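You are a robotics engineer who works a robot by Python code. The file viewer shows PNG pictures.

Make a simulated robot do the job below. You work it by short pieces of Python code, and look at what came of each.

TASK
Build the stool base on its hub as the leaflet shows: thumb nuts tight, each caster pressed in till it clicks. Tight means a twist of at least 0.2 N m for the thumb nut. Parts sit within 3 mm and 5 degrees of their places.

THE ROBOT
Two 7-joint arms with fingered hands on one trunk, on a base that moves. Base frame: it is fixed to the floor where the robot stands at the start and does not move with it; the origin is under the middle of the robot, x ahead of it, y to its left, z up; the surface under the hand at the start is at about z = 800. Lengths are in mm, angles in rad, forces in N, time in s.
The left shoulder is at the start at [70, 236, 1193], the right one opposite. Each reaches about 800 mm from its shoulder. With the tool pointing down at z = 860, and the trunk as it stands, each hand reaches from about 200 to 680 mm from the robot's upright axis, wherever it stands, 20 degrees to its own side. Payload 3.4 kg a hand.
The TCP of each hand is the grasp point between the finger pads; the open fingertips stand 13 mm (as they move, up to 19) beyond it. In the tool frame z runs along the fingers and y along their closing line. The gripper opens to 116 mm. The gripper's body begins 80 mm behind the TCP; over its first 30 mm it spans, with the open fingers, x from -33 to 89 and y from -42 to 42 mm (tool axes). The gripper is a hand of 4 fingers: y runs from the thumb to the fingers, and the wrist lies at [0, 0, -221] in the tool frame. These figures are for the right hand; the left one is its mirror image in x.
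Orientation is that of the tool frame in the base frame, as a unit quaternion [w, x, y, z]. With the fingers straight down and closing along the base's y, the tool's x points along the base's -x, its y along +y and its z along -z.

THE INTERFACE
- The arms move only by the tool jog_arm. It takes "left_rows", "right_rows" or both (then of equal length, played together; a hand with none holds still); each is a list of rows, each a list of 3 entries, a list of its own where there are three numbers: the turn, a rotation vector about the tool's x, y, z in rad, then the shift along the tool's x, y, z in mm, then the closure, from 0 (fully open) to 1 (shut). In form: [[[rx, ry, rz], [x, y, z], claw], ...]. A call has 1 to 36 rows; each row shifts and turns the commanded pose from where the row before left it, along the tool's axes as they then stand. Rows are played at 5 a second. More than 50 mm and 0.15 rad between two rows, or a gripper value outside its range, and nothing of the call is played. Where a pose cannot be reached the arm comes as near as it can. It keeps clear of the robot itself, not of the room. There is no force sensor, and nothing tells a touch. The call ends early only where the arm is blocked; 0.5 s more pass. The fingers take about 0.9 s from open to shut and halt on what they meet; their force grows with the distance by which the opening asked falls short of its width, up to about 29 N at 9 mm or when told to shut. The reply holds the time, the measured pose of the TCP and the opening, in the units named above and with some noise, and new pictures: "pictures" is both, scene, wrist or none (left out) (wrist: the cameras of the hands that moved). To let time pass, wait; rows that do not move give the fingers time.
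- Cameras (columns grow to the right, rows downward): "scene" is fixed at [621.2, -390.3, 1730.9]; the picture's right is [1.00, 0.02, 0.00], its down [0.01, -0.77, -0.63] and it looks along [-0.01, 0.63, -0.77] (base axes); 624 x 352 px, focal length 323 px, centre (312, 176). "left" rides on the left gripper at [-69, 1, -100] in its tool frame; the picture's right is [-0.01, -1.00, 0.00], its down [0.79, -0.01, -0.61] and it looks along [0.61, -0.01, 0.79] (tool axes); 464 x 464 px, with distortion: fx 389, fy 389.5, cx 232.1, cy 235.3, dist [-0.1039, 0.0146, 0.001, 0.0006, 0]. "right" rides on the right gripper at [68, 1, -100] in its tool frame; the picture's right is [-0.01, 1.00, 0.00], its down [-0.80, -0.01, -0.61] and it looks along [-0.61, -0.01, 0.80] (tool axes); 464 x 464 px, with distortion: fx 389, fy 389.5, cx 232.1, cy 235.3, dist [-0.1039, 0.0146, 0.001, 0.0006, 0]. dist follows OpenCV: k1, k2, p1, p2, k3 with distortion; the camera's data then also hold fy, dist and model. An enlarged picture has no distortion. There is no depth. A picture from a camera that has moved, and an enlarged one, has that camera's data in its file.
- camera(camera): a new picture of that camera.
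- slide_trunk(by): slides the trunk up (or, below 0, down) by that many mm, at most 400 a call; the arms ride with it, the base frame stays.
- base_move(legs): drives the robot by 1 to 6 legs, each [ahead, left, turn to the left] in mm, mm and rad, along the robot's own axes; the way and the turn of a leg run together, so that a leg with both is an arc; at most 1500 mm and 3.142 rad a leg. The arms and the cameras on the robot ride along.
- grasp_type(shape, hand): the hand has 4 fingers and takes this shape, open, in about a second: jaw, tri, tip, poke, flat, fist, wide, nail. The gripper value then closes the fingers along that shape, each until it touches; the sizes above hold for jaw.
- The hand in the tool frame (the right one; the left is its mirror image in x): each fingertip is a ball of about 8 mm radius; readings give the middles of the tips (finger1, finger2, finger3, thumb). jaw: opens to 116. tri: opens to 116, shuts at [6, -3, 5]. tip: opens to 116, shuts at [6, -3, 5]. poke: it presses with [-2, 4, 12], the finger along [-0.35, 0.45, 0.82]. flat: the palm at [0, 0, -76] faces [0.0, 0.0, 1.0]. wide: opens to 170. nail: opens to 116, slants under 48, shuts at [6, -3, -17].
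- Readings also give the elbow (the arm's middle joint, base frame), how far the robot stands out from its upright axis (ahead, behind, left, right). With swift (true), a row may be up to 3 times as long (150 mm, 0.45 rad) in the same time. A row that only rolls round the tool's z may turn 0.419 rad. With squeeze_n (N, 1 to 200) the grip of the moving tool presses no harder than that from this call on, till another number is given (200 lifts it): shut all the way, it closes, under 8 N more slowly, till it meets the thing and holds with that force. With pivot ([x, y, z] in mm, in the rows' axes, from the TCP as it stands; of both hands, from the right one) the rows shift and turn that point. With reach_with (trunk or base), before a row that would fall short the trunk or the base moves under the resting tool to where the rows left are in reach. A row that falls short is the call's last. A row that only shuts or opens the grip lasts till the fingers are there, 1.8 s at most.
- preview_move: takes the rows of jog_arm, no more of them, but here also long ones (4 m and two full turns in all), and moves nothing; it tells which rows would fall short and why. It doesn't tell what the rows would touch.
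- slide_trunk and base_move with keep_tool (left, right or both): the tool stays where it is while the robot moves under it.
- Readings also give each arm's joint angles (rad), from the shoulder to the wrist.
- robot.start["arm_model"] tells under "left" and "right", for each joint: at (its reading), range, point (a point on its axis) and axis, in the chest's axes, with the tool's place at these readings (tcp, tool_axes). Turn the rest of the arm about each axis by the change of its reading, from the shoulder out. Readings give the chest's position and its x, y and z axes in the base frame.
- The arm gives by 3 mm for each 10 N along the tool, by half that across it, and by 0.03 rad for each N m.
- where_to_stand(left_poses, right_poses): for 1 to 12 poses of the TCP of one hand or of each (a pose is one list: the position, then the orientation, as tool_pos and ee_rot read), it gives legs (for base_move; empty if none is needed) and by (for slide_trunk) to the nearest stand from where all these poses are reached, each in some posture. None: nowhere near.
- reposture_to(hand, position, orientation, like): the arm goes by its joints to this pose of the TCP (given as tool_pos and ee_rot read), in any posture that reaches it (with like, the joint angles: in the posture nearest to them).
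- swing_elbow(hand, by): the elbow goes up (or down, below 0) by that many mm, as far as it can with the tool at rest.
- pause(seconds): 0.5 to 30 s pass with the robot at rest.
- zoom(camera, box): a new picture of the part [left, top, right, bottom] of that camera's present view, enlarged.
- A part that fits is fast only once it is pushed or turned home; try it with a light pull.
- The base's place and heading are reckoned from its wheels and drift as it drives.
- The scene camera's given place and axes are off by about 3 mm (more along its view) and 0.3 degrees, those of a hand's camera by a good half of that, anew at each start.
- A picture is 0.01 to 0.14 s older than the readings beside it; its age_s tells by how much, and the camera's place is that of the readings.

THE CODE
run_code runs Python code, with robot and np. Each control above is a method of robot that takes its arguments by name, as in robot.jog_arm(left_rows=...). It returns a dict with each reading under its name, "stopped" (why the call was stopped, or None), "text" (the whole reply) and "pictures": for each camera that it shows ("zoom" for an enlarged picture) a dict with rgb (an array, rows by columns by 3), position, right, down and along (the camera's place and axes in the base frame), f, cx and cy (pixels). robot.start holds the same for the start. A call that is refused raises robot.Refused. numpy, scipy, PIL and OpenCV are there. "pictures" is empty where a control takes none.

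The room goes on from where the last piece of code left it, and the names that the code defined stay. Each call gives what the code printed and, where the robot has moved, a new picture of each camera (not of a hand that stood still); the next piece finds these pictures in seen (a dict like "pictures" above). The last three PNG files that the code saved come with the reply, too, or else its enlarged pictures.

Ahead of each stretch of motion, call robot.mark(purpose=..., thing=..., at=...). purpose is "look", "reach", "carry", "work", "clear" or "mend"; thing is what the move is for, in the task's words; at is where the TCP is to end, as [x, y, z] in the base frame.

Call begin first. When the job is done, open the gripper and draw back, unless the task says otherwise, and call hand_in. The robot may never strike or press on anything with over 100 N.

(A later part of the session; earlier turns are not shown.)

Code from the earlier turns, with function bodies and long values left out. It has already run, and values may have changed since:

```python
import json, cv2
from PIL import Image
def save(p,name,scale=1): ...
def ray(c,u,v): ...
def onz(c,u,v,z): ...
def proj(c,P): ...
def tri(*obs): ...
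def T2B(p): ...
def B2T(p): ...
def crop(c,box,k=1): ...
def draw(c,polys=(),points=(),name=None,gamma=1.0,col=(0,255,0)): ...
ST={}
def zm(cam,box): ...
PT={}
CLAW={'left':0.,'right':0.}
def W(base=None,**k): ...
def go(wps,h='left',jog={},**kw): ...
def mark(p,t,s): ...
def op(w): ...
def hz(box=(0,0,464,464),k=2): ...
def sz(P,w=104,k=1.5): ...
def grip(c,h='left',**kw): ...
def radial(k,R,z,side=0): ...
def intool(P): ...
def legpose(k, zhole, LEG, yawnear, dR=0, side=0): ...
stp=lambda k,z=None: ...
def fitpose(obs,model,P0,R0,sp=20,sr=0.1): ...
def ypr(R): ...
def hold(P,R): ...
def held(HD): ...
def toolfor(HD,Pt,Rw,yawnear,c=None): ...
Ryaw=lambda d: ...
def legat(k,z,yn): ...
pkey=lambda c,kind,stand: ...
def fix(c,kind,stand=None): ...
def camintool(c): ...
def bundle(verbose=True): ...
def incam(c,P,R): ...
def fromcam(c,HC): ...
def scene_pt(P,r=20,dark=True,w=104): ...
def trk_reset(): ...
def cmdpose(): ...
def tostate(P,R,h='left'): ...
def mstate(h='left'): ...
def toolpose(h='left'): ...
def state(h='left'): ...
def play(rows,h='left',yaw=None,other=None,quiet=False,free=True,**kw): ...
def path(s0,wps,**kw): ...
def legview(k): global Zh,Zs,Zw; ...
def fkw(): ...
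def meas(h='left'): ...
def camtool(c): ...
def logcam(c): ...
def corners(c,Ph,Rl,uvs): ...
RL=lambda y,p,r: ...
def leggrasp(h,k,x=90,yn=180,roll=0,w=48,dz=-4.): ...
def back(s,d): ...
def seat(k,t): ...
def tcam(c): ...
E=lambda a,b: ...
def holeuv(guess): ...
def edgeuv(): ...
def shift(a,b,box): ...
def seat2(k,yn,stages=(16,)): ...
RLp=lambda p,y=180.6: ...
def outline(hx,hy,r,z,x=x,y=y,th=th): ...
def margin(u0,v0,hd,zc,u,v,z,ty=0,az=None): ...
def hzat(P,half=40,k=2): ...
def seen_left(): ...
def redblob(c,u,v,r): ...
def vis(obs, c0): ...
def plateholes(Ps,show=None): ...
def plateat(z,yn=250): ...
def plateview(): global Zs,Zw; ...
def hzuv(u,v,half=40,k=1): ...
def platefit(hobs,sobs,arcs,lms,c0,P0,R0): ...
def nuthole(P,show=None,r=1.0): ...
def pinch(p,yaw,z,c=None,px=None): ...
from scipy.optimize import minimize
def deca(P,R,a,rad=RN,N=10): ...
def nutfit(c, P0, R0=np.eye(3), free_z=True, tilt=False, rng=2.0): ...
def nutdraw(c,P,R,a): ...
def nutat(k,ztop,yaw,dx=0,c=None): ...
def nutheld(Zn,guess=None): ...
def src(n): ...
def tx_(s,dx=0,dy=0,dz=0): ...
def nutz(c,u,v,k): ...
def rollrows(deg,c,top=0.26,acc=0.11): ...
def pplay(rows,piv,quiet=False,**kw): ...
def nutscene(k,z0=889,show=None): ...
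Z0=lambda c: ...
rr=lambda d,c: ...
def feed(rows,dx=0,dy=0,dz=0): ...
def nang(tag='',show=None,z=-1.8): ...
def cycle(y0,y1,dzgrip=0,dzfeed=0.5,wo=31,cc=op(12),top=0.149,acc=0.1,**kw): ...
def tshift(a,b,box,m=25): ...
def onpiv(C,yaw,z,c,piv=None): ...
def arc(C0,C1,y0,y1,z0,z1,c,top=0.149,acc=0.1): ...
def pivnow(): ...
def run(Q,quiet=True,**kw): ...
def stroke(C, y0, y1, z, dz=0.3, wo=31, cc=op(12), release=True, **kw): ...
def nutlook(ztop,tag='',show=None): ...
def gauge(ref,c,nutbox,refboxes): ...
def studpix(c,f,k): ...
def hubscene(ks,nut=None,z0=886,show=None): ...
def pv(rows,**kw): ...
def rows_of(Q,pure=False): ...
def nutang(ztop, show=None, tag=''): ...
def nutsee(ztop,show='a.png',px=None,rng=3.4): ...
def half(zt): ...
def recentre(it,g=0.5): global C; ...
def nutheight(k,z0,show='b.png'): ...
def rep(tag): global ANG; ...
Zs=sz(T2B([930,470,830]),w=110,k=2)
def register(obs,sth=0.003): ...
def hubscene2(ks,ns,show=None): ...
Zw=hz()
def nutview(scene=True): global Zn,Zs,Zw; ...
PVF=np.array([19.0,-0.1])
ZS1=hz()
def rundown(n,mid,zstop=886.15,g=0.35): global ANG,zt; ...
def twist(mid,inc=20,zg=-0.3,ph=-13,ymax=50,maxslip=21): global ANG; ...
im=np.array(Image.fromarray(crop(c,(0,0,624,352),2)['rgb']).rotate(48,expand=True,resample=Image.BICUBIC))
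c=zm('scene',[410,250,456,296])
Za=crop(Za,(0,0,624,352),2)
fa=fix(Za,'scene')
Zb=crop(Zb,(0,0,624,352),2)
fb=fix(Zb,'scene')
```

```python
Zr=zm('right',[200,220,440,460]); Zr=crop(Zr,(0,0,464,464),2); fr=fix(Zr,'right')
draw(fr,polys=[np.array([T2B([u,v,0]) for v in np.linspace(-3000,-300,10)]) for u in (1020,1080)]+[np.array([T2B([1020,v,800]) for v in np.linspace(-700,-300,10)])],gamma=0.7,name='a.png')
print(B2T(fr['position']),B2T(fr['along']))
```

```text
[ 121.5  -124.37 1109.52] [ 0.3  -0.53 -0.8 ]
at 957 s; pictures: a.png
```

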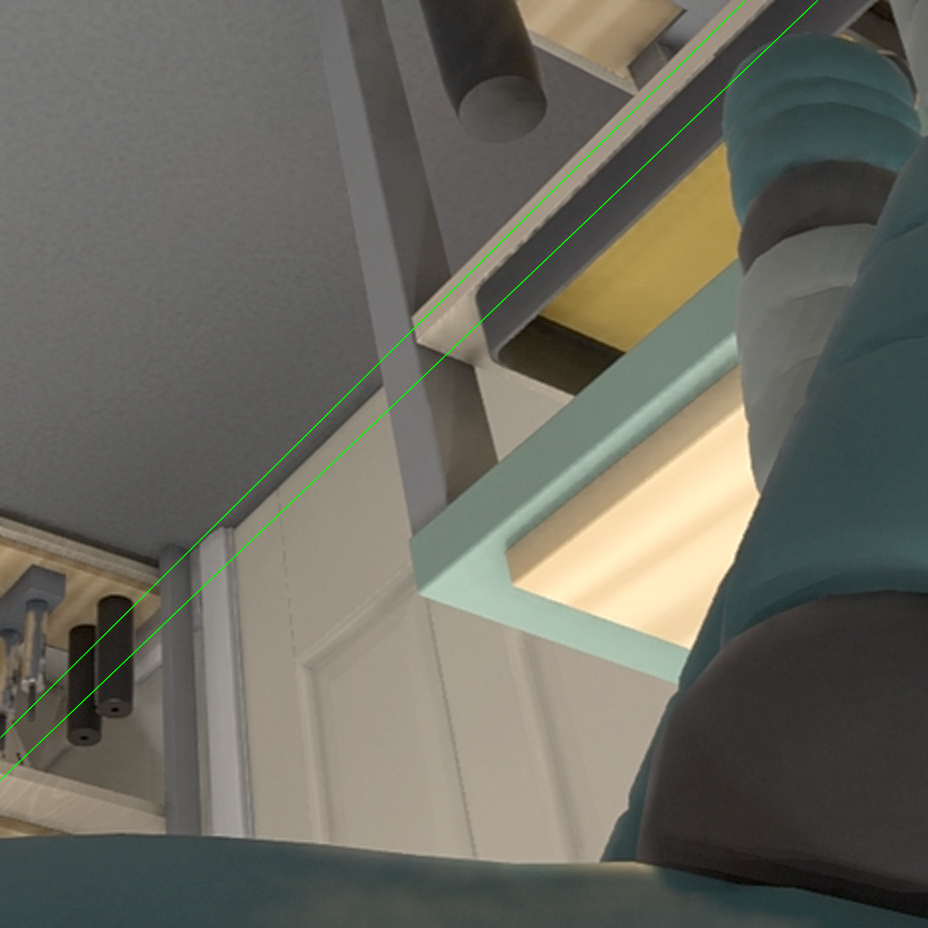

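```python
print([B2T(onz(fr,*uv,0)).round() for uv in [(236,528),(300,468),(380,392),(215,530)]])
def circfit(c,P0,rads,rng=3.0,free_z=False,N=48,mask=None):
    im=np.log(c['rgb'].astype(np.float32).mean(2)+8); pxmm=c['f']/np.linalg.norm(P0-c['position'])
    t=np.linspace(0,2*np.pi,N,endpoint=False); U=np.c_[np.cos(t),np.sin(t),0*t]; Tn=np.c_[-np.sin(t),np.cos(t),0*t]
    def grads(s):
        g=cv2.GaussianBlur(im,(0,0),max(0.8,s*pxmm)); return cv2.Sobel(g,cv2.CV_32F,1,0),cv2.Sobel(g,cv2.CV_32F,0,1)
    def pose(x): return P0+np.array([x[0],x[1],0])+(x[2]*(P0-c['position'])/abs((P0-c['position'])[2]) if free_z else 0)
    def score(x,G):
        P=pose(x); tot=0
        for rad,sg,wt in rads:
            p=proj(c,P+U*rad); e=proj(c,P+U*rad+Tn*0.1)-p; n=np.c_[e[:,1],-e[:,0]]; n/=np.linalg.norm(n,axis=1)[:,None]
            n*=np.sign(((p-p.mean(0))*n).sum(1))[:,None]
            mx=np.clip(p[:,0],0,im.shape[1]-1).astype(np.float32)[None]; my=np.clip(p[:,1],0,im.shape[0]-1).astype(np.float32)[None]
            g=cv2.remap(G[0],mx,my,cv2.INTER_LINEAR)[0]*n[:,0]+cv2.remap(G[1],mx,my,cv2.INTER_LINEAR)[0]*n[:,1]
            g=np.abs(g) if sg==0 else np.maximum(sg*g,0)
            tot+=wt*np.sqrt(g+1e-3).mean()
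        return -tot
    G=grads(0.4); cand=sorted([(score([a,b,0],G),a,b) for a in np.arange(-rng,rng+.1,0.75) for b in np.arange(-rng,rng+.1,0.75)])[:2]
    G2=grads(0.15); best=None
    for _,a,b in cand:
        x=np.array([a,b,0.])
        for GG,st in ((G,0.4),(G2,0.15)):
            r_=minimize(lambda x:score(x,GG)+1e-4*x[2]**2,x,method='Nelder-Mead',options=dict(initial_simplex=np.vstack([x,x+np.diag([st,st,3*st])]),xatol=0.02,fatol=1e-5,maxfev=150)); x=r_.x
        if best is None or r_.fun<best.fun: best=r_
    return pose(best.x)
ring=lambda P,r:deca(P,np.eye(3),0,r,40)
RB_=12.5; BUSH=[(RB_,-1,1.),(5.7,1,0.7)]; SOCK=[(19.25,0,1.),(9.1,1,1.)]; ZB=839.4
ims=[]; BP={}
for n in ('b1','b2','b3','b4','b5'):
    P0=PT[n].copy() if n in PT else T2B([640,-400,ZB]); P0[2]=ZB
    c=sz(P0,w=24,k=1); f=fix(c,'scene'); P=circfit(f,P0,BUSH,rng=3 if n!='b5' else 12); BP[n]=P; print(n,B2T(P)); ims.append(draw(f,polys=[ring(P,RB_),ring(P,5.7)])[:,160:464])
Image.fromarray(np.hstack(ims)).save('b.png')
PV=PVF; N=B2T(BP['b3'])[:2]; g=onpiv(N,258,ZB+1.0,op(34)); s=state()
mark('reach','bushing',g)
go([W(s,dz=32),W(g,z=912,dyaw=2),W(g,z=858)],vmax=36,blend=26,acc=11)
Zn=hzat(BP['b3'],50,2); f=fix(Zn,'left'); P=circfit(f,BP['b3'],BUSH,rng=4.5); draw(f,polys=[ring(P,RB_),ring(P,5.7)],name='a.png'); print(B2T(P))
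Pt,Rt=camtool(Zn); Pc,Rc=toolpose(); N=B2T(Pc+Rc@(Rt.T@(P-Pt)))[:2]; print(N,Rt.T@(P-Pt))
```

```text
[array([ 1048., -1464.,     0.]), array([ 1051., -1316.,     0.]), array([ 1053., -1146.,     0.]), array([ 1026., -1481.,     0.])]
b1 [ 534.23 -127.41  839.4 ]
b2 [ 586.37 -145.3   839.4 ]
b3 [ 641.81 -142.64  839.4 ]
b4 [ 602.14 -203.5   839.4 ]
b5 [ 643.88 -408.54  839.4 ]
t 960.8 rows 15 cmd [ 645.46 -124.12  858.16  258.02    0.02    0.03] meas-cmd [-0.78 -0.7  -0.06  0.18  0.12  0.14] grip 33.0 
   q [ 0.87  0.61 -0.85  1.4  -2.17  1.7   1.39] elbowT [ 628.  177. 1055.] chest 1193.4
[ 639.75 -144.3   839.4 ]
[ 641.61 -142.56] [18.83 -0.05 19.06]
at 961 s; pictures: scene, left, b.png, a.png
```

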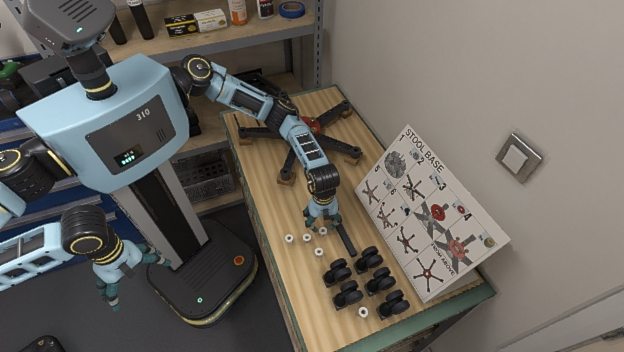

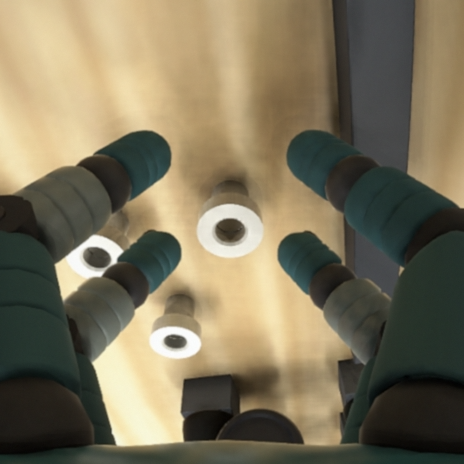

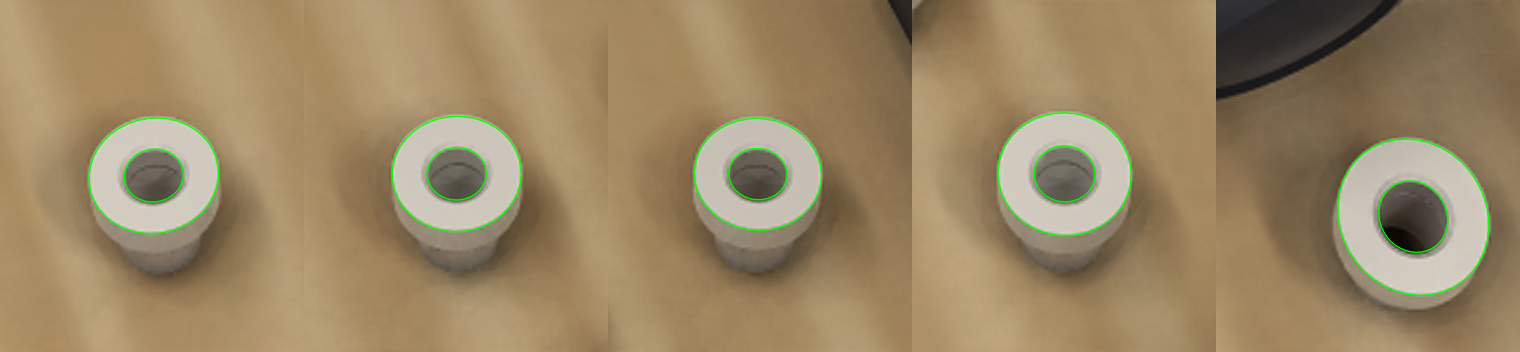

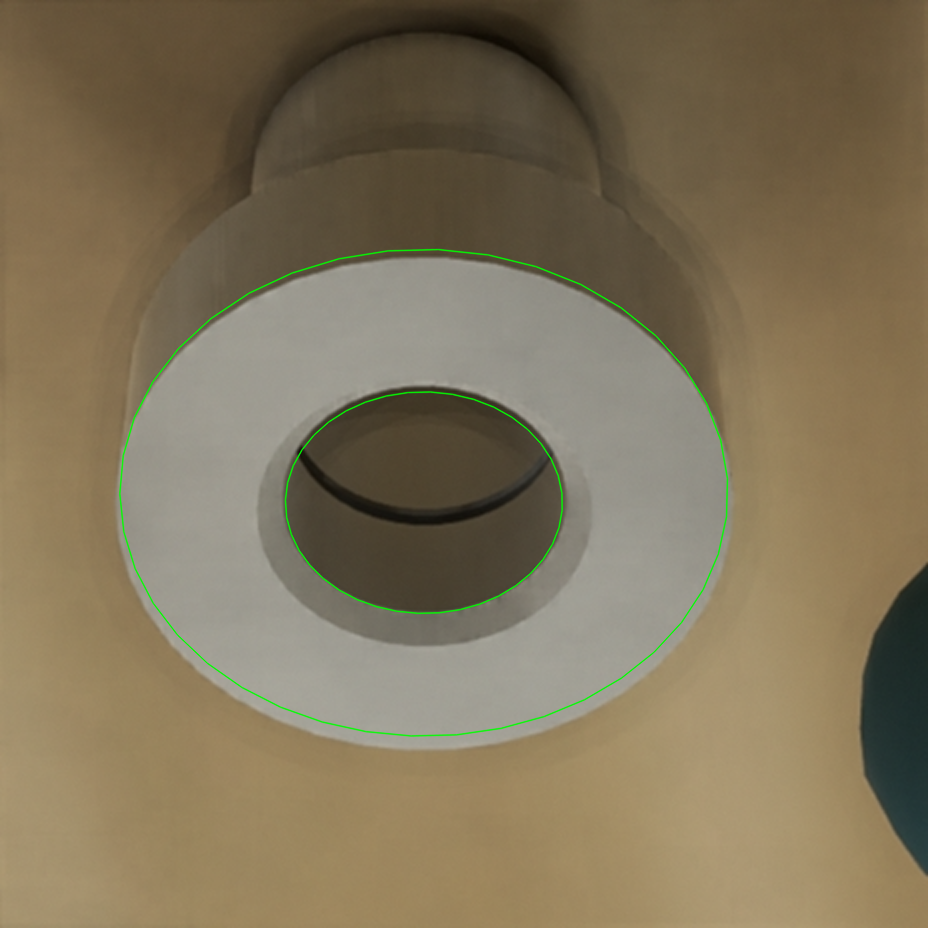

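```python
RB_=12.7; BUSH=[(RB_,-1,1.),(6.9,1,0.6)]
P=circfit(f,BP['b3'],BUSH,rng=4.5); draw(f,polys=[ring(P,RB_),ring(P,6.9),ring(P-[0,0,8],RB_),ring(P-[0,0,24],8)],name='b.png')
N=B2T(Pc+Rc@(Rt.T@(P-Pt)))[:2]; print(N,Rt.T@(P-Pt))
def bushsee(ztop,show='a.png',rng=3.0,free_z=False):
    c=hzuv(230,150 if PV[0]<0 else 255,60,1); f=fix(c,'left'); Pt,Rt=camtool(c)
    P0=Pt+Rt@np.array([PV[0],PV[1],0]); P0[2]=ztop
    P=circfit(f,P0,BUSH,rng=rng,free_z=free_z); it=Rt.T@(P-Pt)
    if show: draw(f,polys=[ring(P,RB_),ring(P,6.9),ring(P-[0,0,24],8)],name=show)
    print('t',ST['t'],'intool',it.round(1)); return it
g=onpiv(N,258,ZB+1.0,op(34)); go([g],vmax=10,acc=6); it=bushsee(ZB)
```

```text
[ 641.5  -143.17] [19.45 -0.07 19.06]
t 961.8 rows 3 cmd [ 645.23 -124.61  840.48  258.01    0.03    0.  ] meas-cmd [-1.43 -0.49  0.02  0.19  0.12  0.17] grip 33.0 
   q [ 0.85  0.6  -0.87  1.37 -2.19  1.66  1.38] elbowT [ 625.  176. 1052.] chest 1193.4
t 961.8 intool [18.1 -0.1  0.3]
at 962 s; pictures: scene, left, b.png, a.png
```

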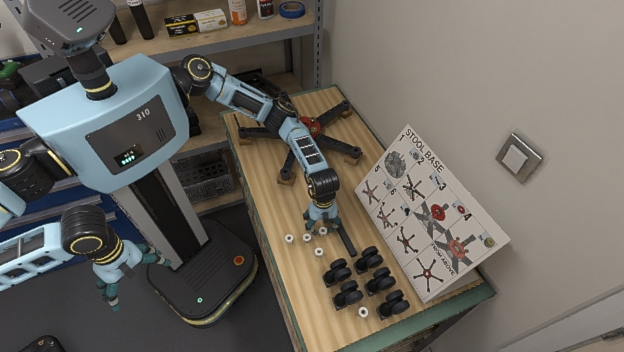

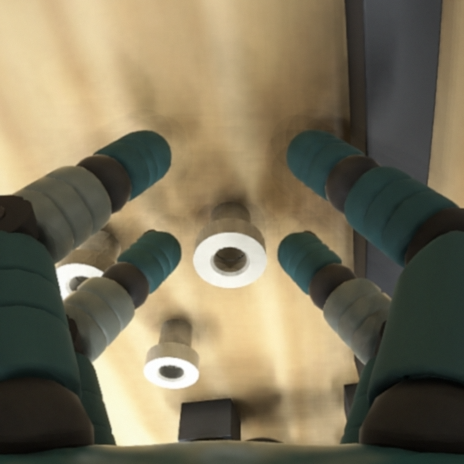

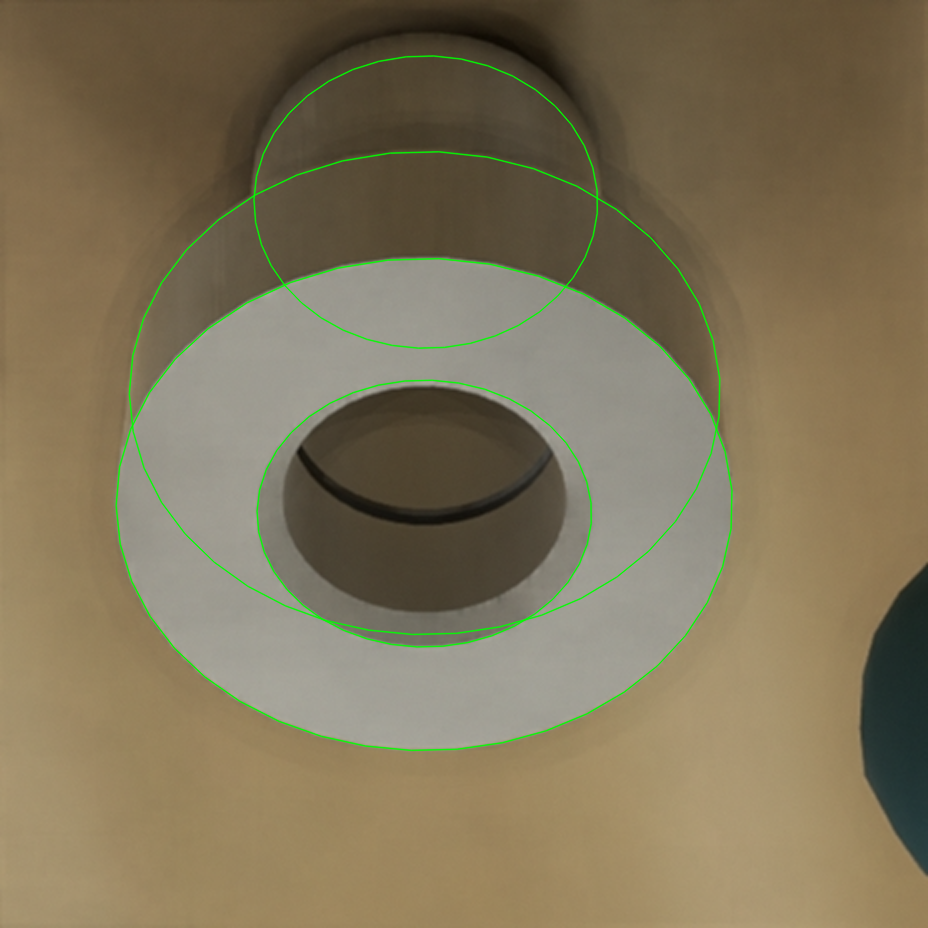

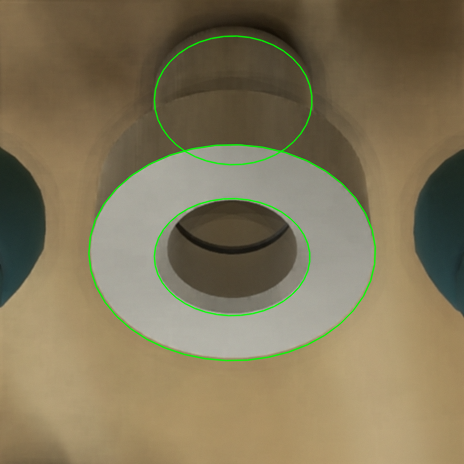

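```python
c1=sz(BP['b4'],w=24,k=1); f1=fix(c1,'scene'); P1=circfit(f1,BP['b4'],BUSH,free_z=True)
c2=hzat(BP['b4'],30,1); f2=fix(c2,'left'); P2=circfit(f2,BP['b4'],BUSH,free_z=True,rng=4.5)
print(B2T(P1),B2T(P2)); Q=tri((f1,*proj(f1,P1)),(f2,*proj(f2,P2))); print(B2T(Q[0]),Q[1])
Image.fromarray(np.hstack([draw(f2,polys=[ring(Q[0],12.5),ring(Q[0]-[0,0,h],8),ring(Q[0]-[0,0,8],12.5)]) for h in (24,26,28)])).save('a.png')
```

```text
[ 604.09 -199.28  830.46] [ 600.04 -206.89  837.64]
[ 601.78 -203.45  840.08] 0.35509545506572693
at 962 s; pictures: a.png
```

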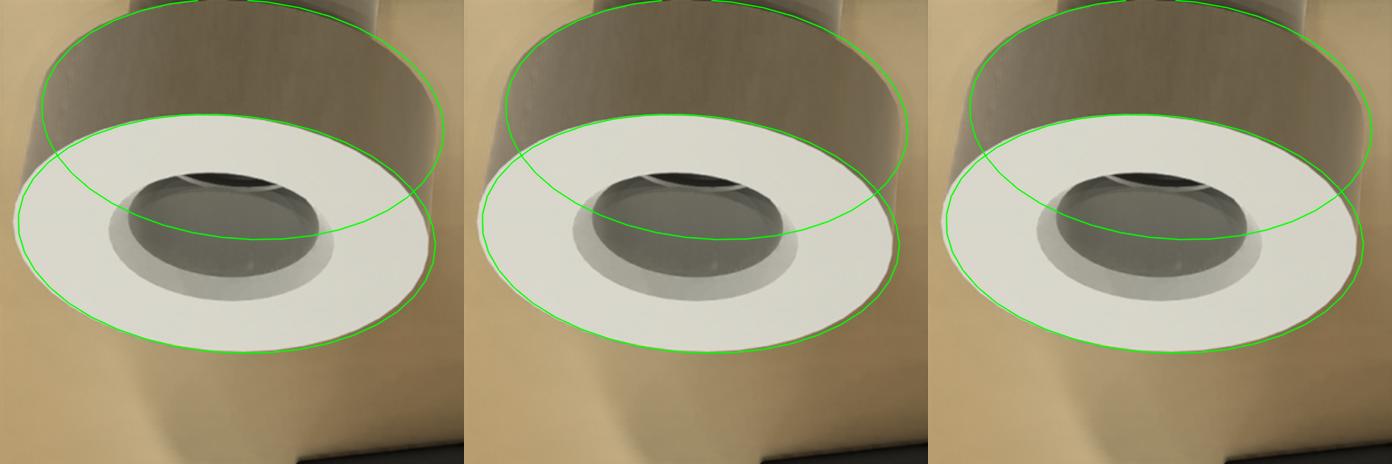

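```python
RB_=12.5; BUSH=[(RB_,-1,1.),(6.8,1,0.6)]; ZB=841.0; BH=26
def bushsee(ztop=None,show='a.png',rng=3.0):
    c=hzuv(230,150 if PV[0]<0 else 255,60,1); f=fix(c,'left'); Pt,Rt=camtool(c)
    P0=Pt+Rt@np.array([PV[0],PV[1],0.5])
    if ztop: P0[2]=ztop
    P=circfit(f,P0,BUSH,rng=rng,free_z=True); it=Rt.T@(P-Pt)
    if show: draw(f,polys=[ring(P,RB_),ring(P,6.8),ring(P-[0,0,BH],8)],name=show)
    print('t',ST['t'],'intool',it.round(1)); return it
it=bushsee(ZB)
def pinchrows(it,zt_=0.6,c=op(6)):
    d=np.array([it[0]-PV[0],it[1]-PV[1],it[2]-zt_]); assert np.abs(d).max()<4.5
    return ([[[0,0,0],[float(round(x,1)) for x in d],CLAW['left']]] if np.abs(d).max()>0.6 else [])+[Z0(c)]*2
play(pinchrows(it),squeeze_n=14); print(ST['left_fingertips'])
S={k:radial(k,235.5,870.5) for k in range(1,6)}
mark('carry','bushing',onpiv(S[1],338,882,0))
go([W(dz=14)],vmax=9,acc=5); print(ST['left_fingertips']); it=bushsee()
```

```text
t 961.8 intool [17.9 -0.1  0.3]
t 967.3 rows 3 cmd [ 645.26 -123.62  840.72  258.01    0.04    0.02] meas-cmd [-2.02 -1.02 -1.02  0.2   0.1   0.15] grip 10.4 
   q [ 0.85  0.6  -0.87  1.38 -2.19  1.66  1.38] elbowT [ 624.  181. 1051.] chest 1193.4
[[-19.3, 5.9, 0.9], [18.2, 16.8, 5.1], [19.3, -16.5, 4.8], [-19.2, -4.9, 1.6]]
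t 968.4 rows 3 cmd [ 645.1  -123.55  854.84  257.99    0.06    0.04] meas-cmd [-1.31 -0.57  0.16  0.22  0.07  0.3 ] grip 10.4 
   q [ 0.86  0.61 -0.86  1.41 -2.17  1.69  1.39] elbowT [ 628.  181. 1054.] chest 1193.4
[[-19.3, 5.9, 0.9], [18.2, 16.8, 5.1], [19.3, -16.5, 4.8], [-19.2, -4.9, 1.6]]
t 968.4 intool [18.7 -0.1 -1.4]
at 968 s; pictures: scene, left, a.png
```

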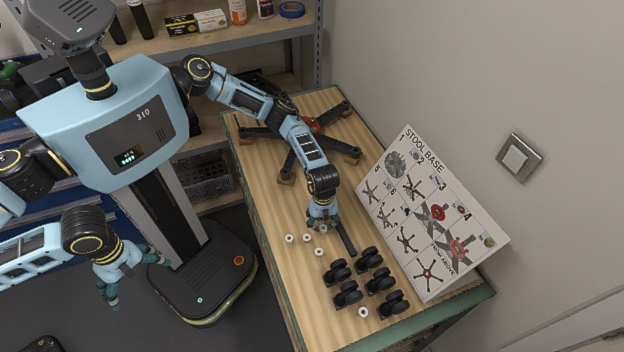

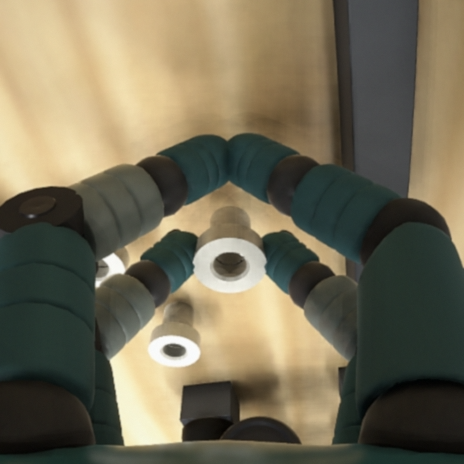

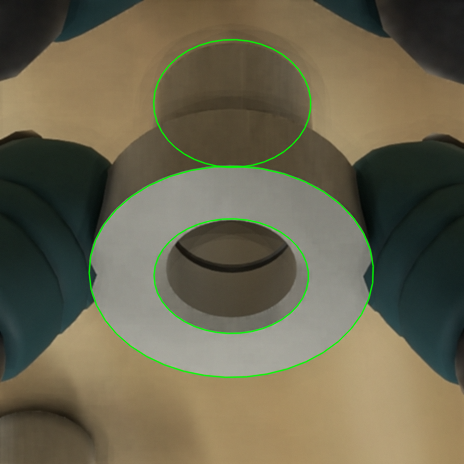

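```python
ZSK=870.5
def sockscene(k,show=None):
    P0=T2B(S[k]); c=sz(P0,w=26,k=1); f=fix(c,'scene'); P=circfit(f,P0,SOCK,rng=5.3); im=draw(f,polys=[ring(P,19.25),ring(P,9.1)],gamma=0.6)
    if show: Image.fromarray(im).save(show)
    print('S',k,B2T(P),B2T(P)-S[k]); return B2T(P),im
ims=[]
for k in (1,2):
    S[k],im=sockscene(k); ims.append(im)
Image.fromarray(np.hstack(ims)).save('c.png')
HI=np.array([19.2,-0.1,-0.8])
def over(k,yaw,gap,c=None): return onpiv(S[k],yaw,ZSK+gap+BH+HI[2],CLAW['left'] if c is None else c,piv=HI)
K=1; s1=over(1,338,6); s=state()
go([W(s,z=925,dyaw=5,du=10,dv=25),W(s1,z=928,dyaw=-3),s1],vmax=40,blend=30,acc=10)
def sockview():
    global Zw,Zn,Zs
    Zn=hzuv(230,235 if PV[0]>0 else 125,75,2); draw(fix(Zn,'left'),polys=[ring(T2B(S[K]),19.25),ring(T2B(S[K]),9.1)],name='a.png',gamma=0.7)
    Zs=sz(T2B(S[K]+[0,0,18]),k=2,w=45); draw(fix(Zs,'scene'),name='b.png',gamma=0.7)
sockview()
```

```text
S 1 [965.92 369.7  870.5 ] [-1.64  3.76  0.  ]
S 2 [881.01 105.79 870.5 ] [2.39 2.02 0.  ]
t 973.6 rows 20 cmd [948.1  376.65 901.85 338.02   0.03  -0.03] meas-cmd [ 0.01 -0.42  0.65 -0.18  0.08 -0.2 ] grip 10.4 
   q [ 0.37  1.68 -0.9   0.85 -1.13  1.25  1.38] elbowT [ 658.  404. 1206.] chest 1194.2
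at 974 s; pictures: scene, left, c.png, a.png, b.png
```

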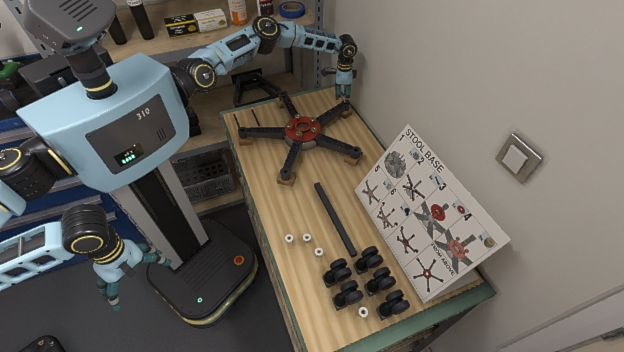

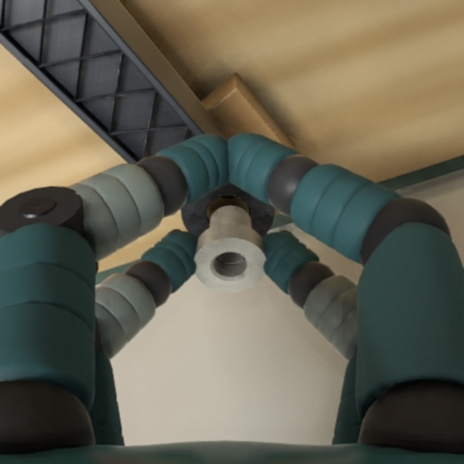

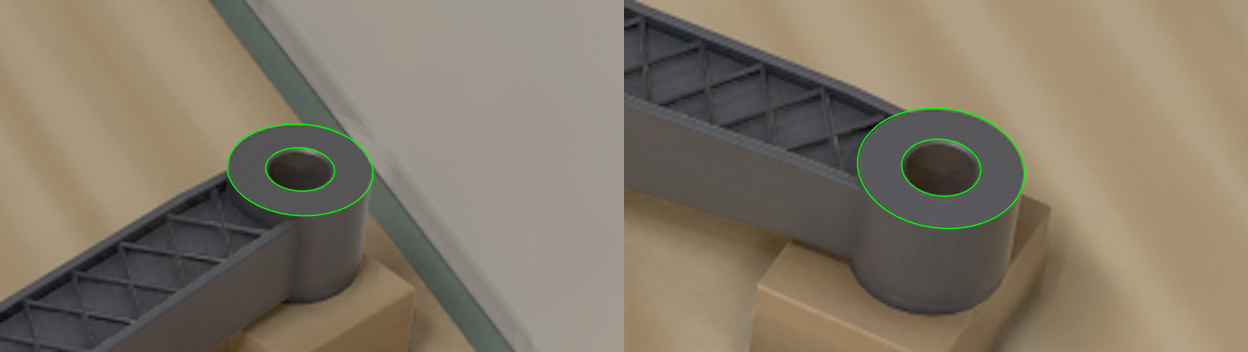

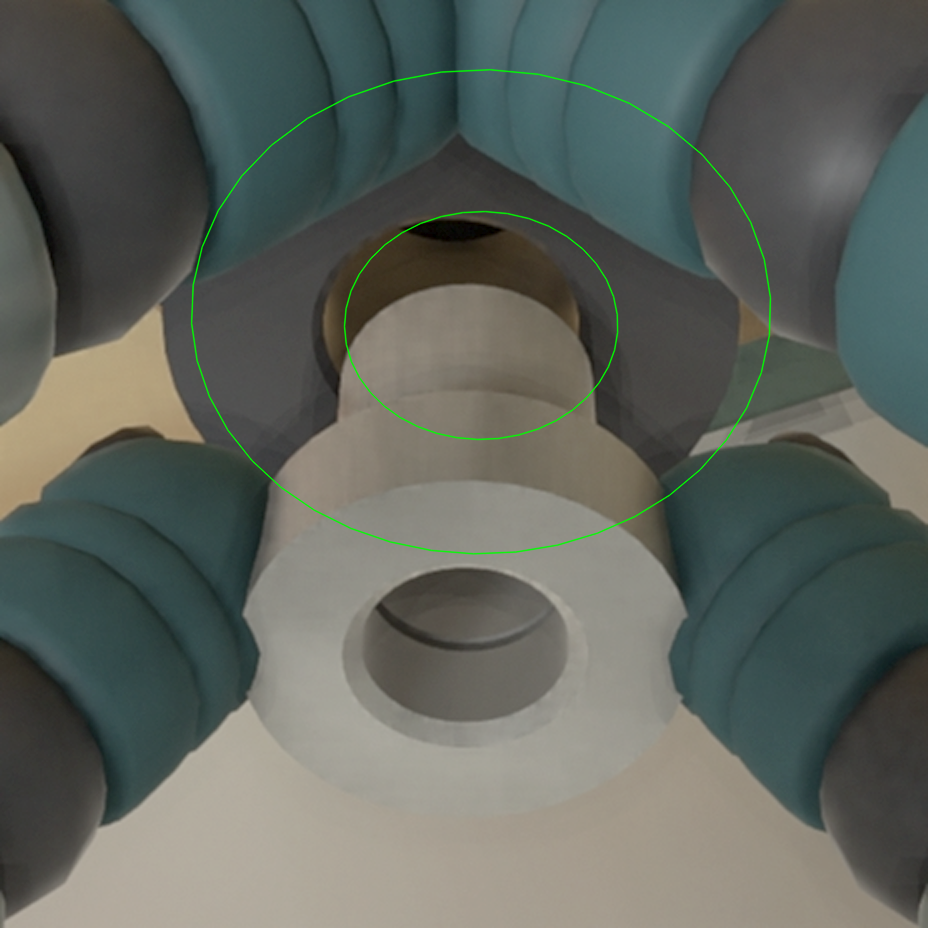

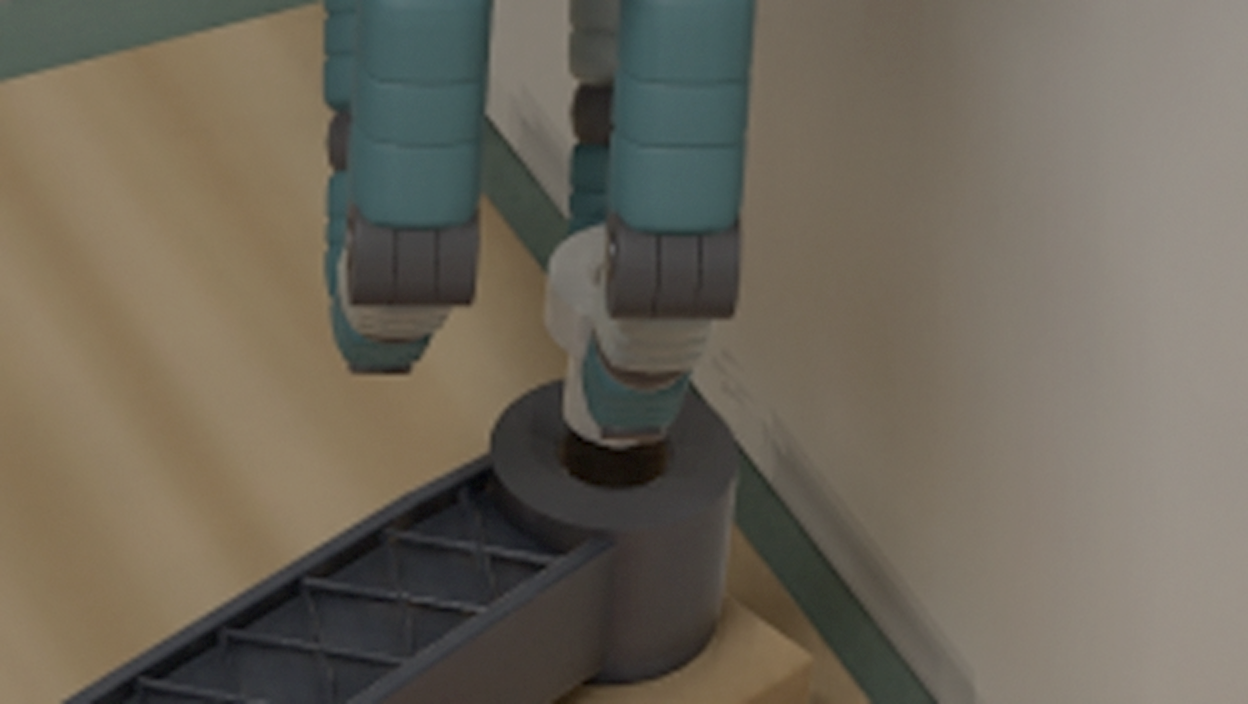

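```python
def sockalign(show='a.png'):
    f=fix(Zn,'left'); Pt,Rt=camtool(Zn)
    Ps=circfit(f,T2B(S[K]),[(19.25,0,1.),(9.1,0,1.)],rng=3.8,N=72)
    Pb=circfit(f,Pt+Rt@HI,BUSH,rng=1.5)
    e=Rt.T@(Ps-(Pb-[0,0,BH])); print('socket from the bushing end, tool axes',e.round(2),'bush intool',(Rt.T@(Pb-Pt)).round(1))
    draw(f,polys=[ring(Ps,19.25),ring(Ps,9.1),ring(Pb,RB_),ring(Pb-[0,0,BH],8)],name=show,gamma=0.7); return e
e=sockalign()
```

```text
socket from the bushing end, tool axes [0.78 1.01 7.21] bush intool [19.2 -0.2 -0.8]
at 974 s; pictures: a.png
```

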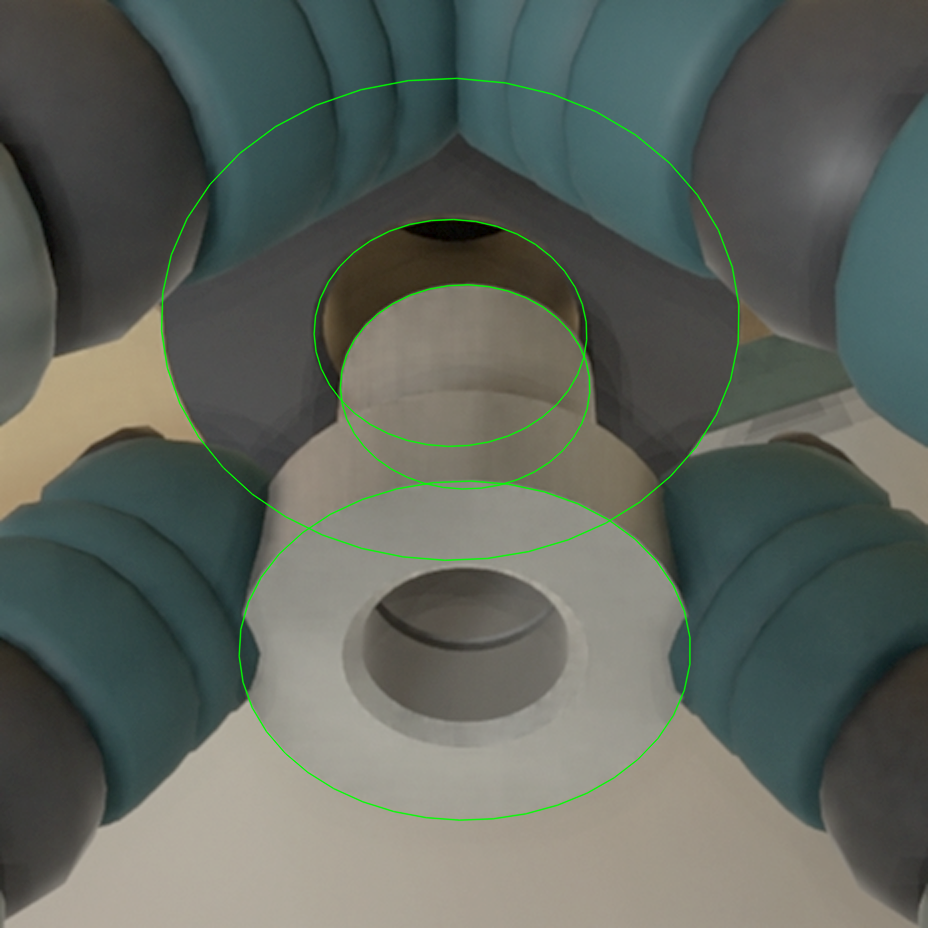

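```python
s=state(); go([tx_(s,0.4,1.0,3),tx_(s,0.4,1.0,13.5)],vmax=4,blend=1,acc=4,jog=dict(free=False))
Zn0=Zn; sockview(); print(ST['left_fingertips'],tshift(Zn0,Zn,(340,560,590,750),m=60))
```

```text
t 974.9 rows 4 cmd [948.1  375.58 888.34 338.02   0.03  -0.03] meas-cmd [-0.36 -1.26  0.56 -0.18  0.08 -0.2 ] grip 10.0 
   q [ 0.36  1.65 -0.9   0.83 -1.14  1.24  1.37] elbowT [ 656.  401. 1200.] chest 1194.2
[[-19.2, 4.6, 2.1], [19.8, 15.5, 5.0], [19.3, -16.5, 4.8], [-19.3, -4.4, 1.7]] (np.float32(1.01), np.float32(-0.03), 1.0)
at 975 s; pictures: scene, left, a.png, b.png
```

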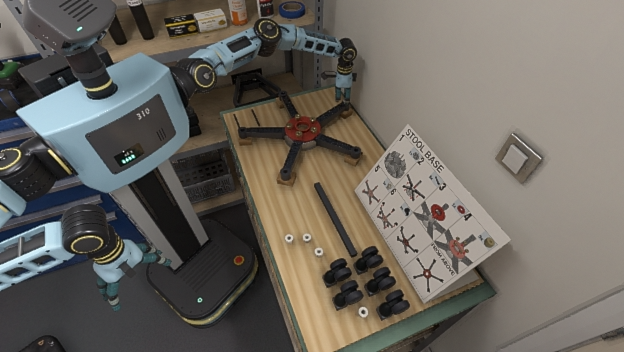

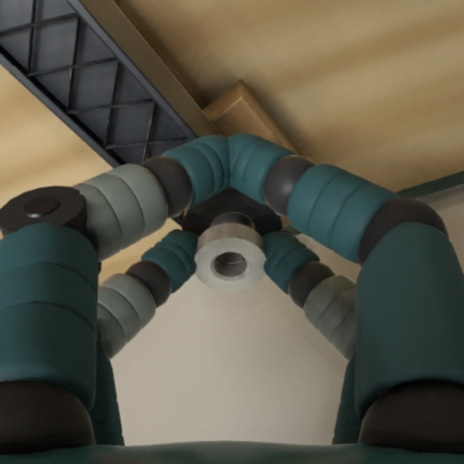

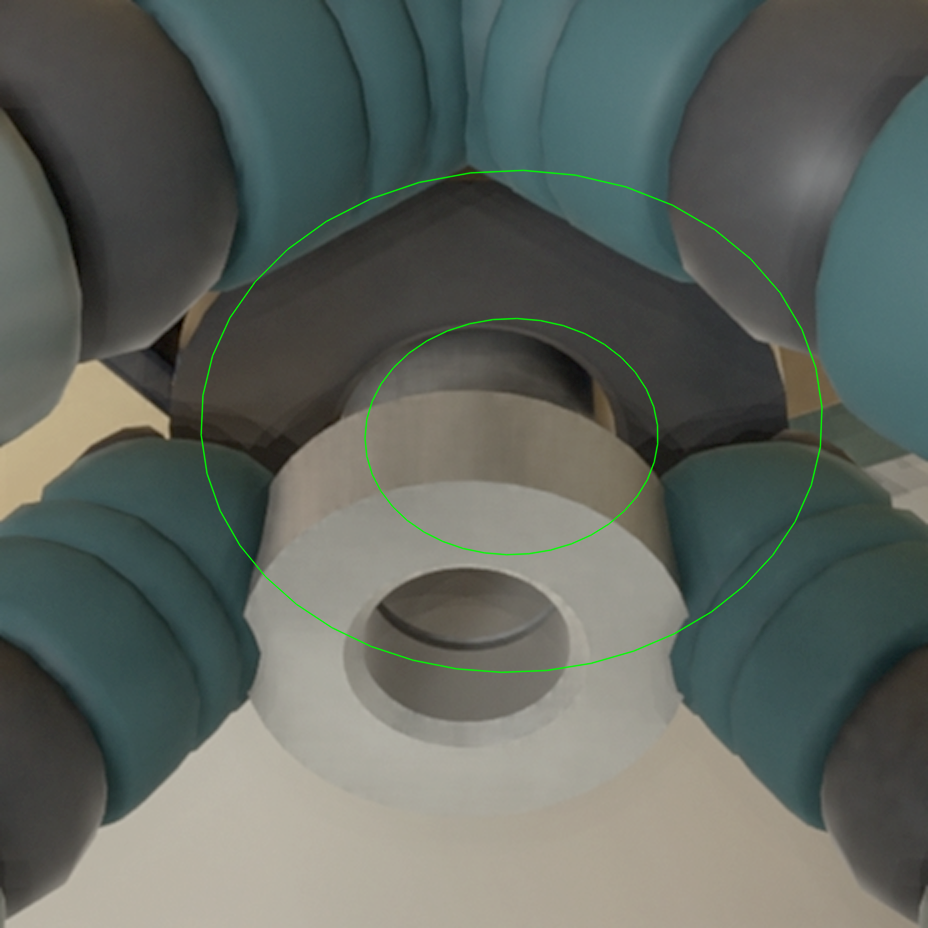

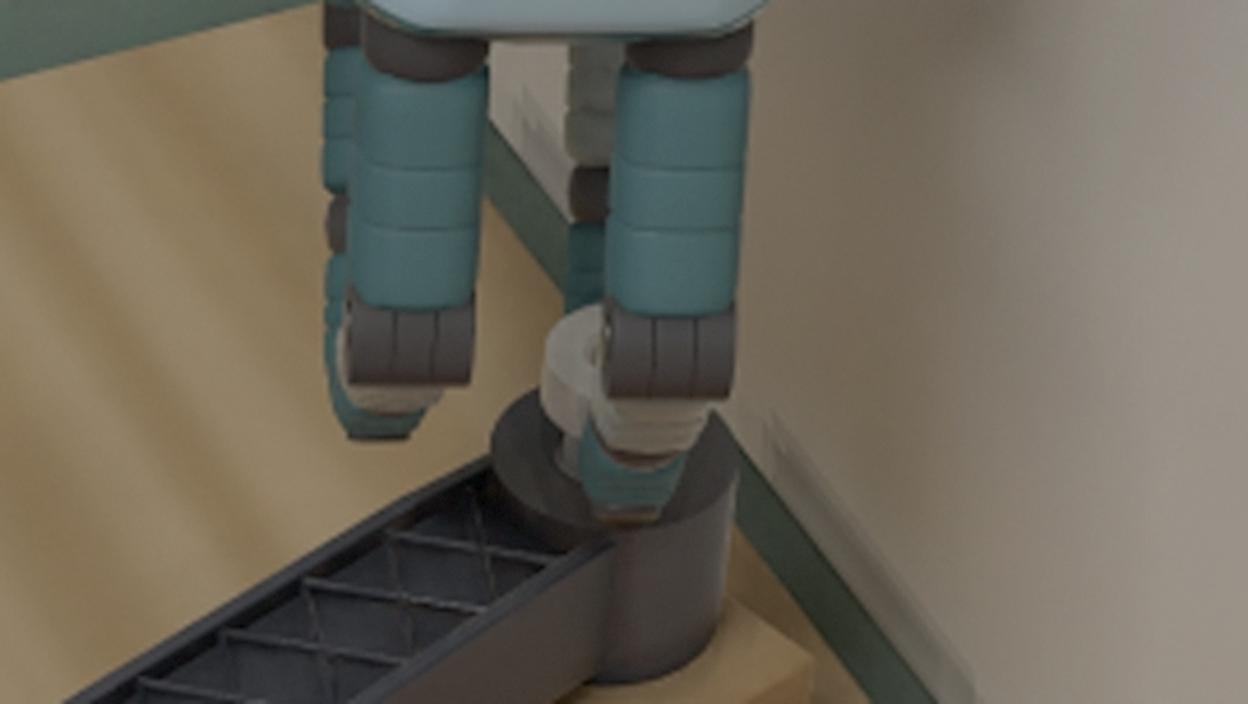

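```python
s=state(); go([tx_(s,0,-0.6,4.5)],vmax=3,acc=3,jog=dict(free=False)); grip(op(33)); 
sockview(); it=bushsee(878.5,'c.png',rng=4.5); print(B2T(camtool(hz(k=1))[0])[2]-it[2])
```

```text
t 975.8 rows 2 cmd [948.32 376.14 883.85 338.02   0.03  -0.03] meas-cmd [-0.26 -0.54  2.25 -0.07  0.08  0.03] grip 10.1 
   q [ 0.36  1.64 -0.9   0.82 -1.14  1.23  1.37] elbowT [ 655.  399. 1195.] chest 1194.0
t 976.7 rows 1 cmd [948.32 376.14 883.85 338.02   0.03  -0.03] meas-cmd [-0.49 -1.1  -0.55 -0.07  0.08 -0.08] grip 32.9 
   q [ 0.36  1.64 -0.91  0.83 -1.13  1.22  1.37] elbowT [ 659.  403. 1194.] chest 1194.3
t 976.7 intool [18.8 -0.1  4.2]
880.5654265099878
at 977 s; pictures: scene, left, a.png, b.png, c.png
```

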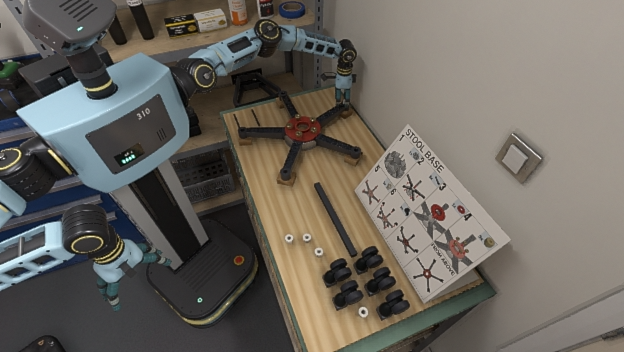

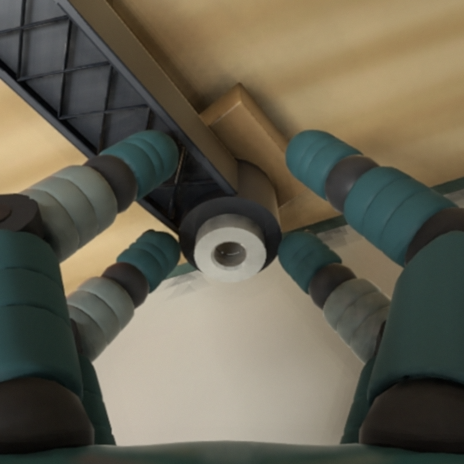

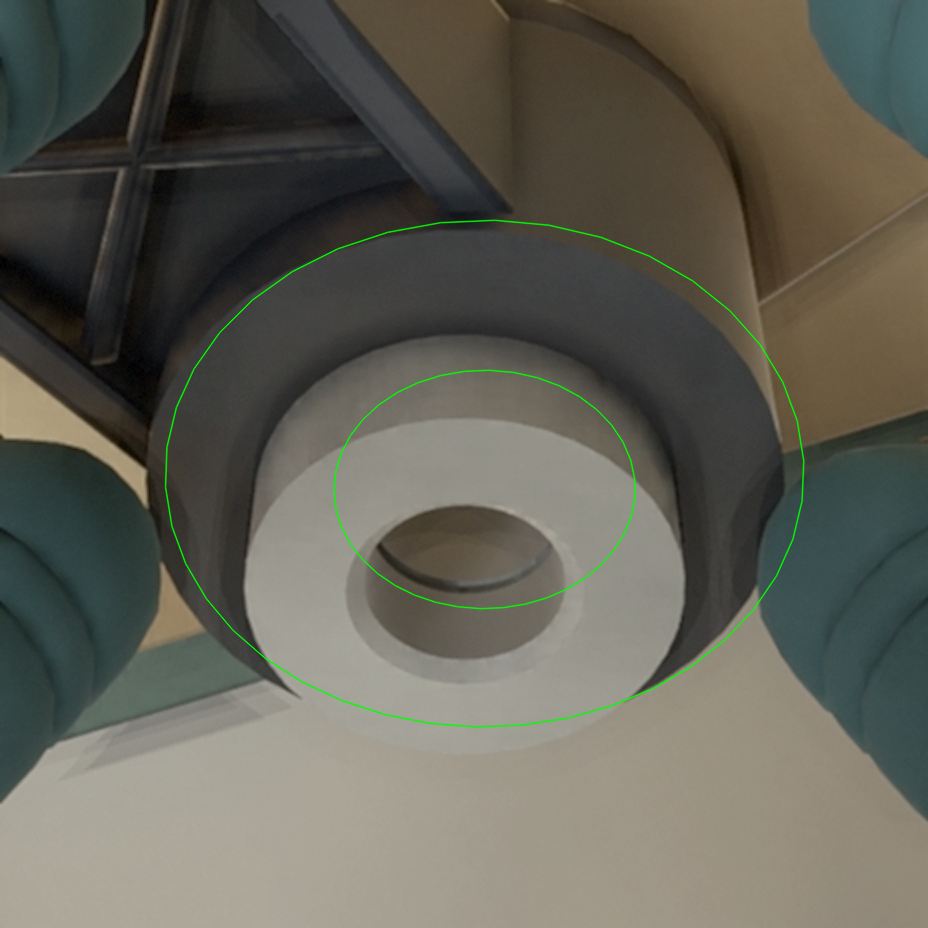

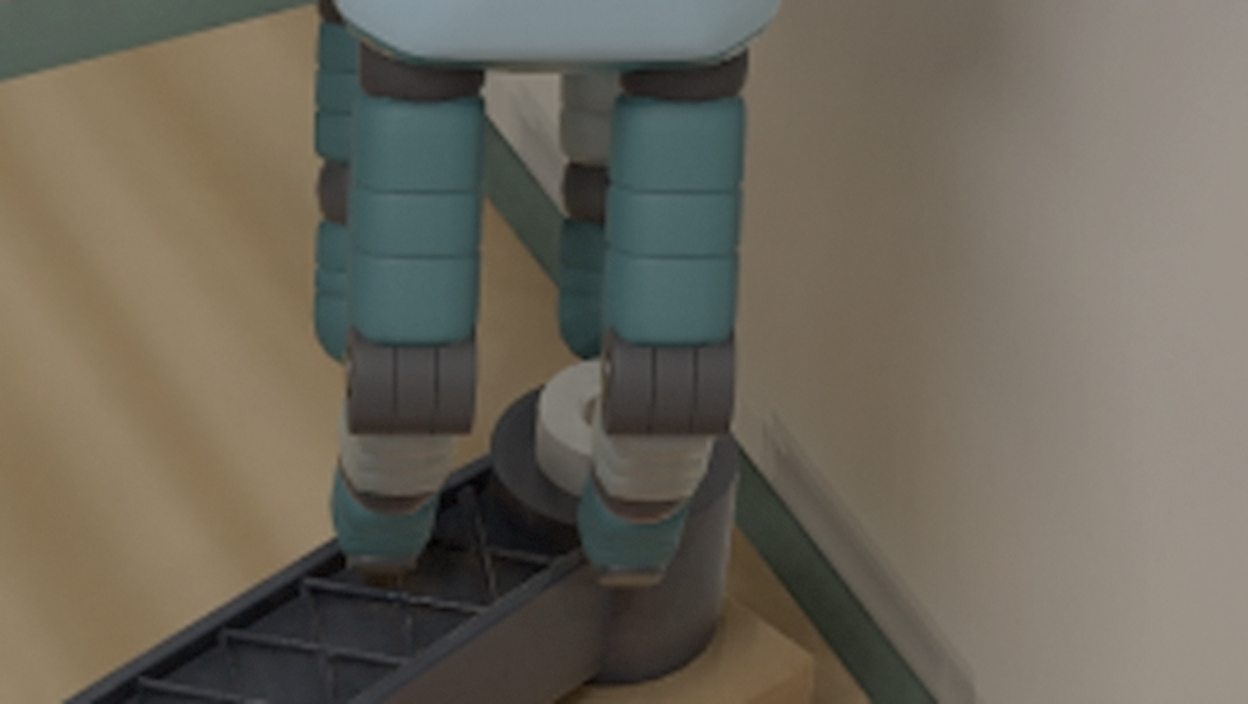

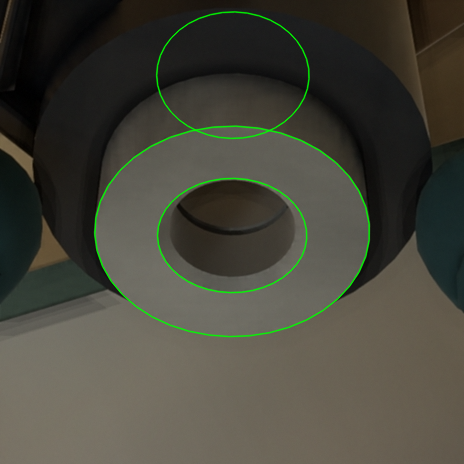

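```python
def seatgap(show='a.png'):
    f=fix(Zn,'left')
    Ps=circfit(f,T2B(S[K]),[(19.25,0,1.)],rng=3.8,N=90)
    Pb=circfit(f,Ps+[0,0,9],BUSH,rng=3)
    o,d=ray(f,*proj(f,Pb)); t=((Ps-o)[:2]@d[:2])/(d[:2]@d[:2]); q=o+t*d
    print('bushing top over socket top %.2f'%(q[2]-Ps[2]),'side',np.linalg.norm((q-Ps)[:2]).round(2))
    draw(f,polys=[ring(Ps,19.25),ring(q,RB_),ring(Ps,RB_)],name=show,gamma=0.55); return q[2]-Ps[2]
seatgap()
```

```text
bushing top over socket top 8.83 side 0.01
at 977 s; pictures: a.png
```

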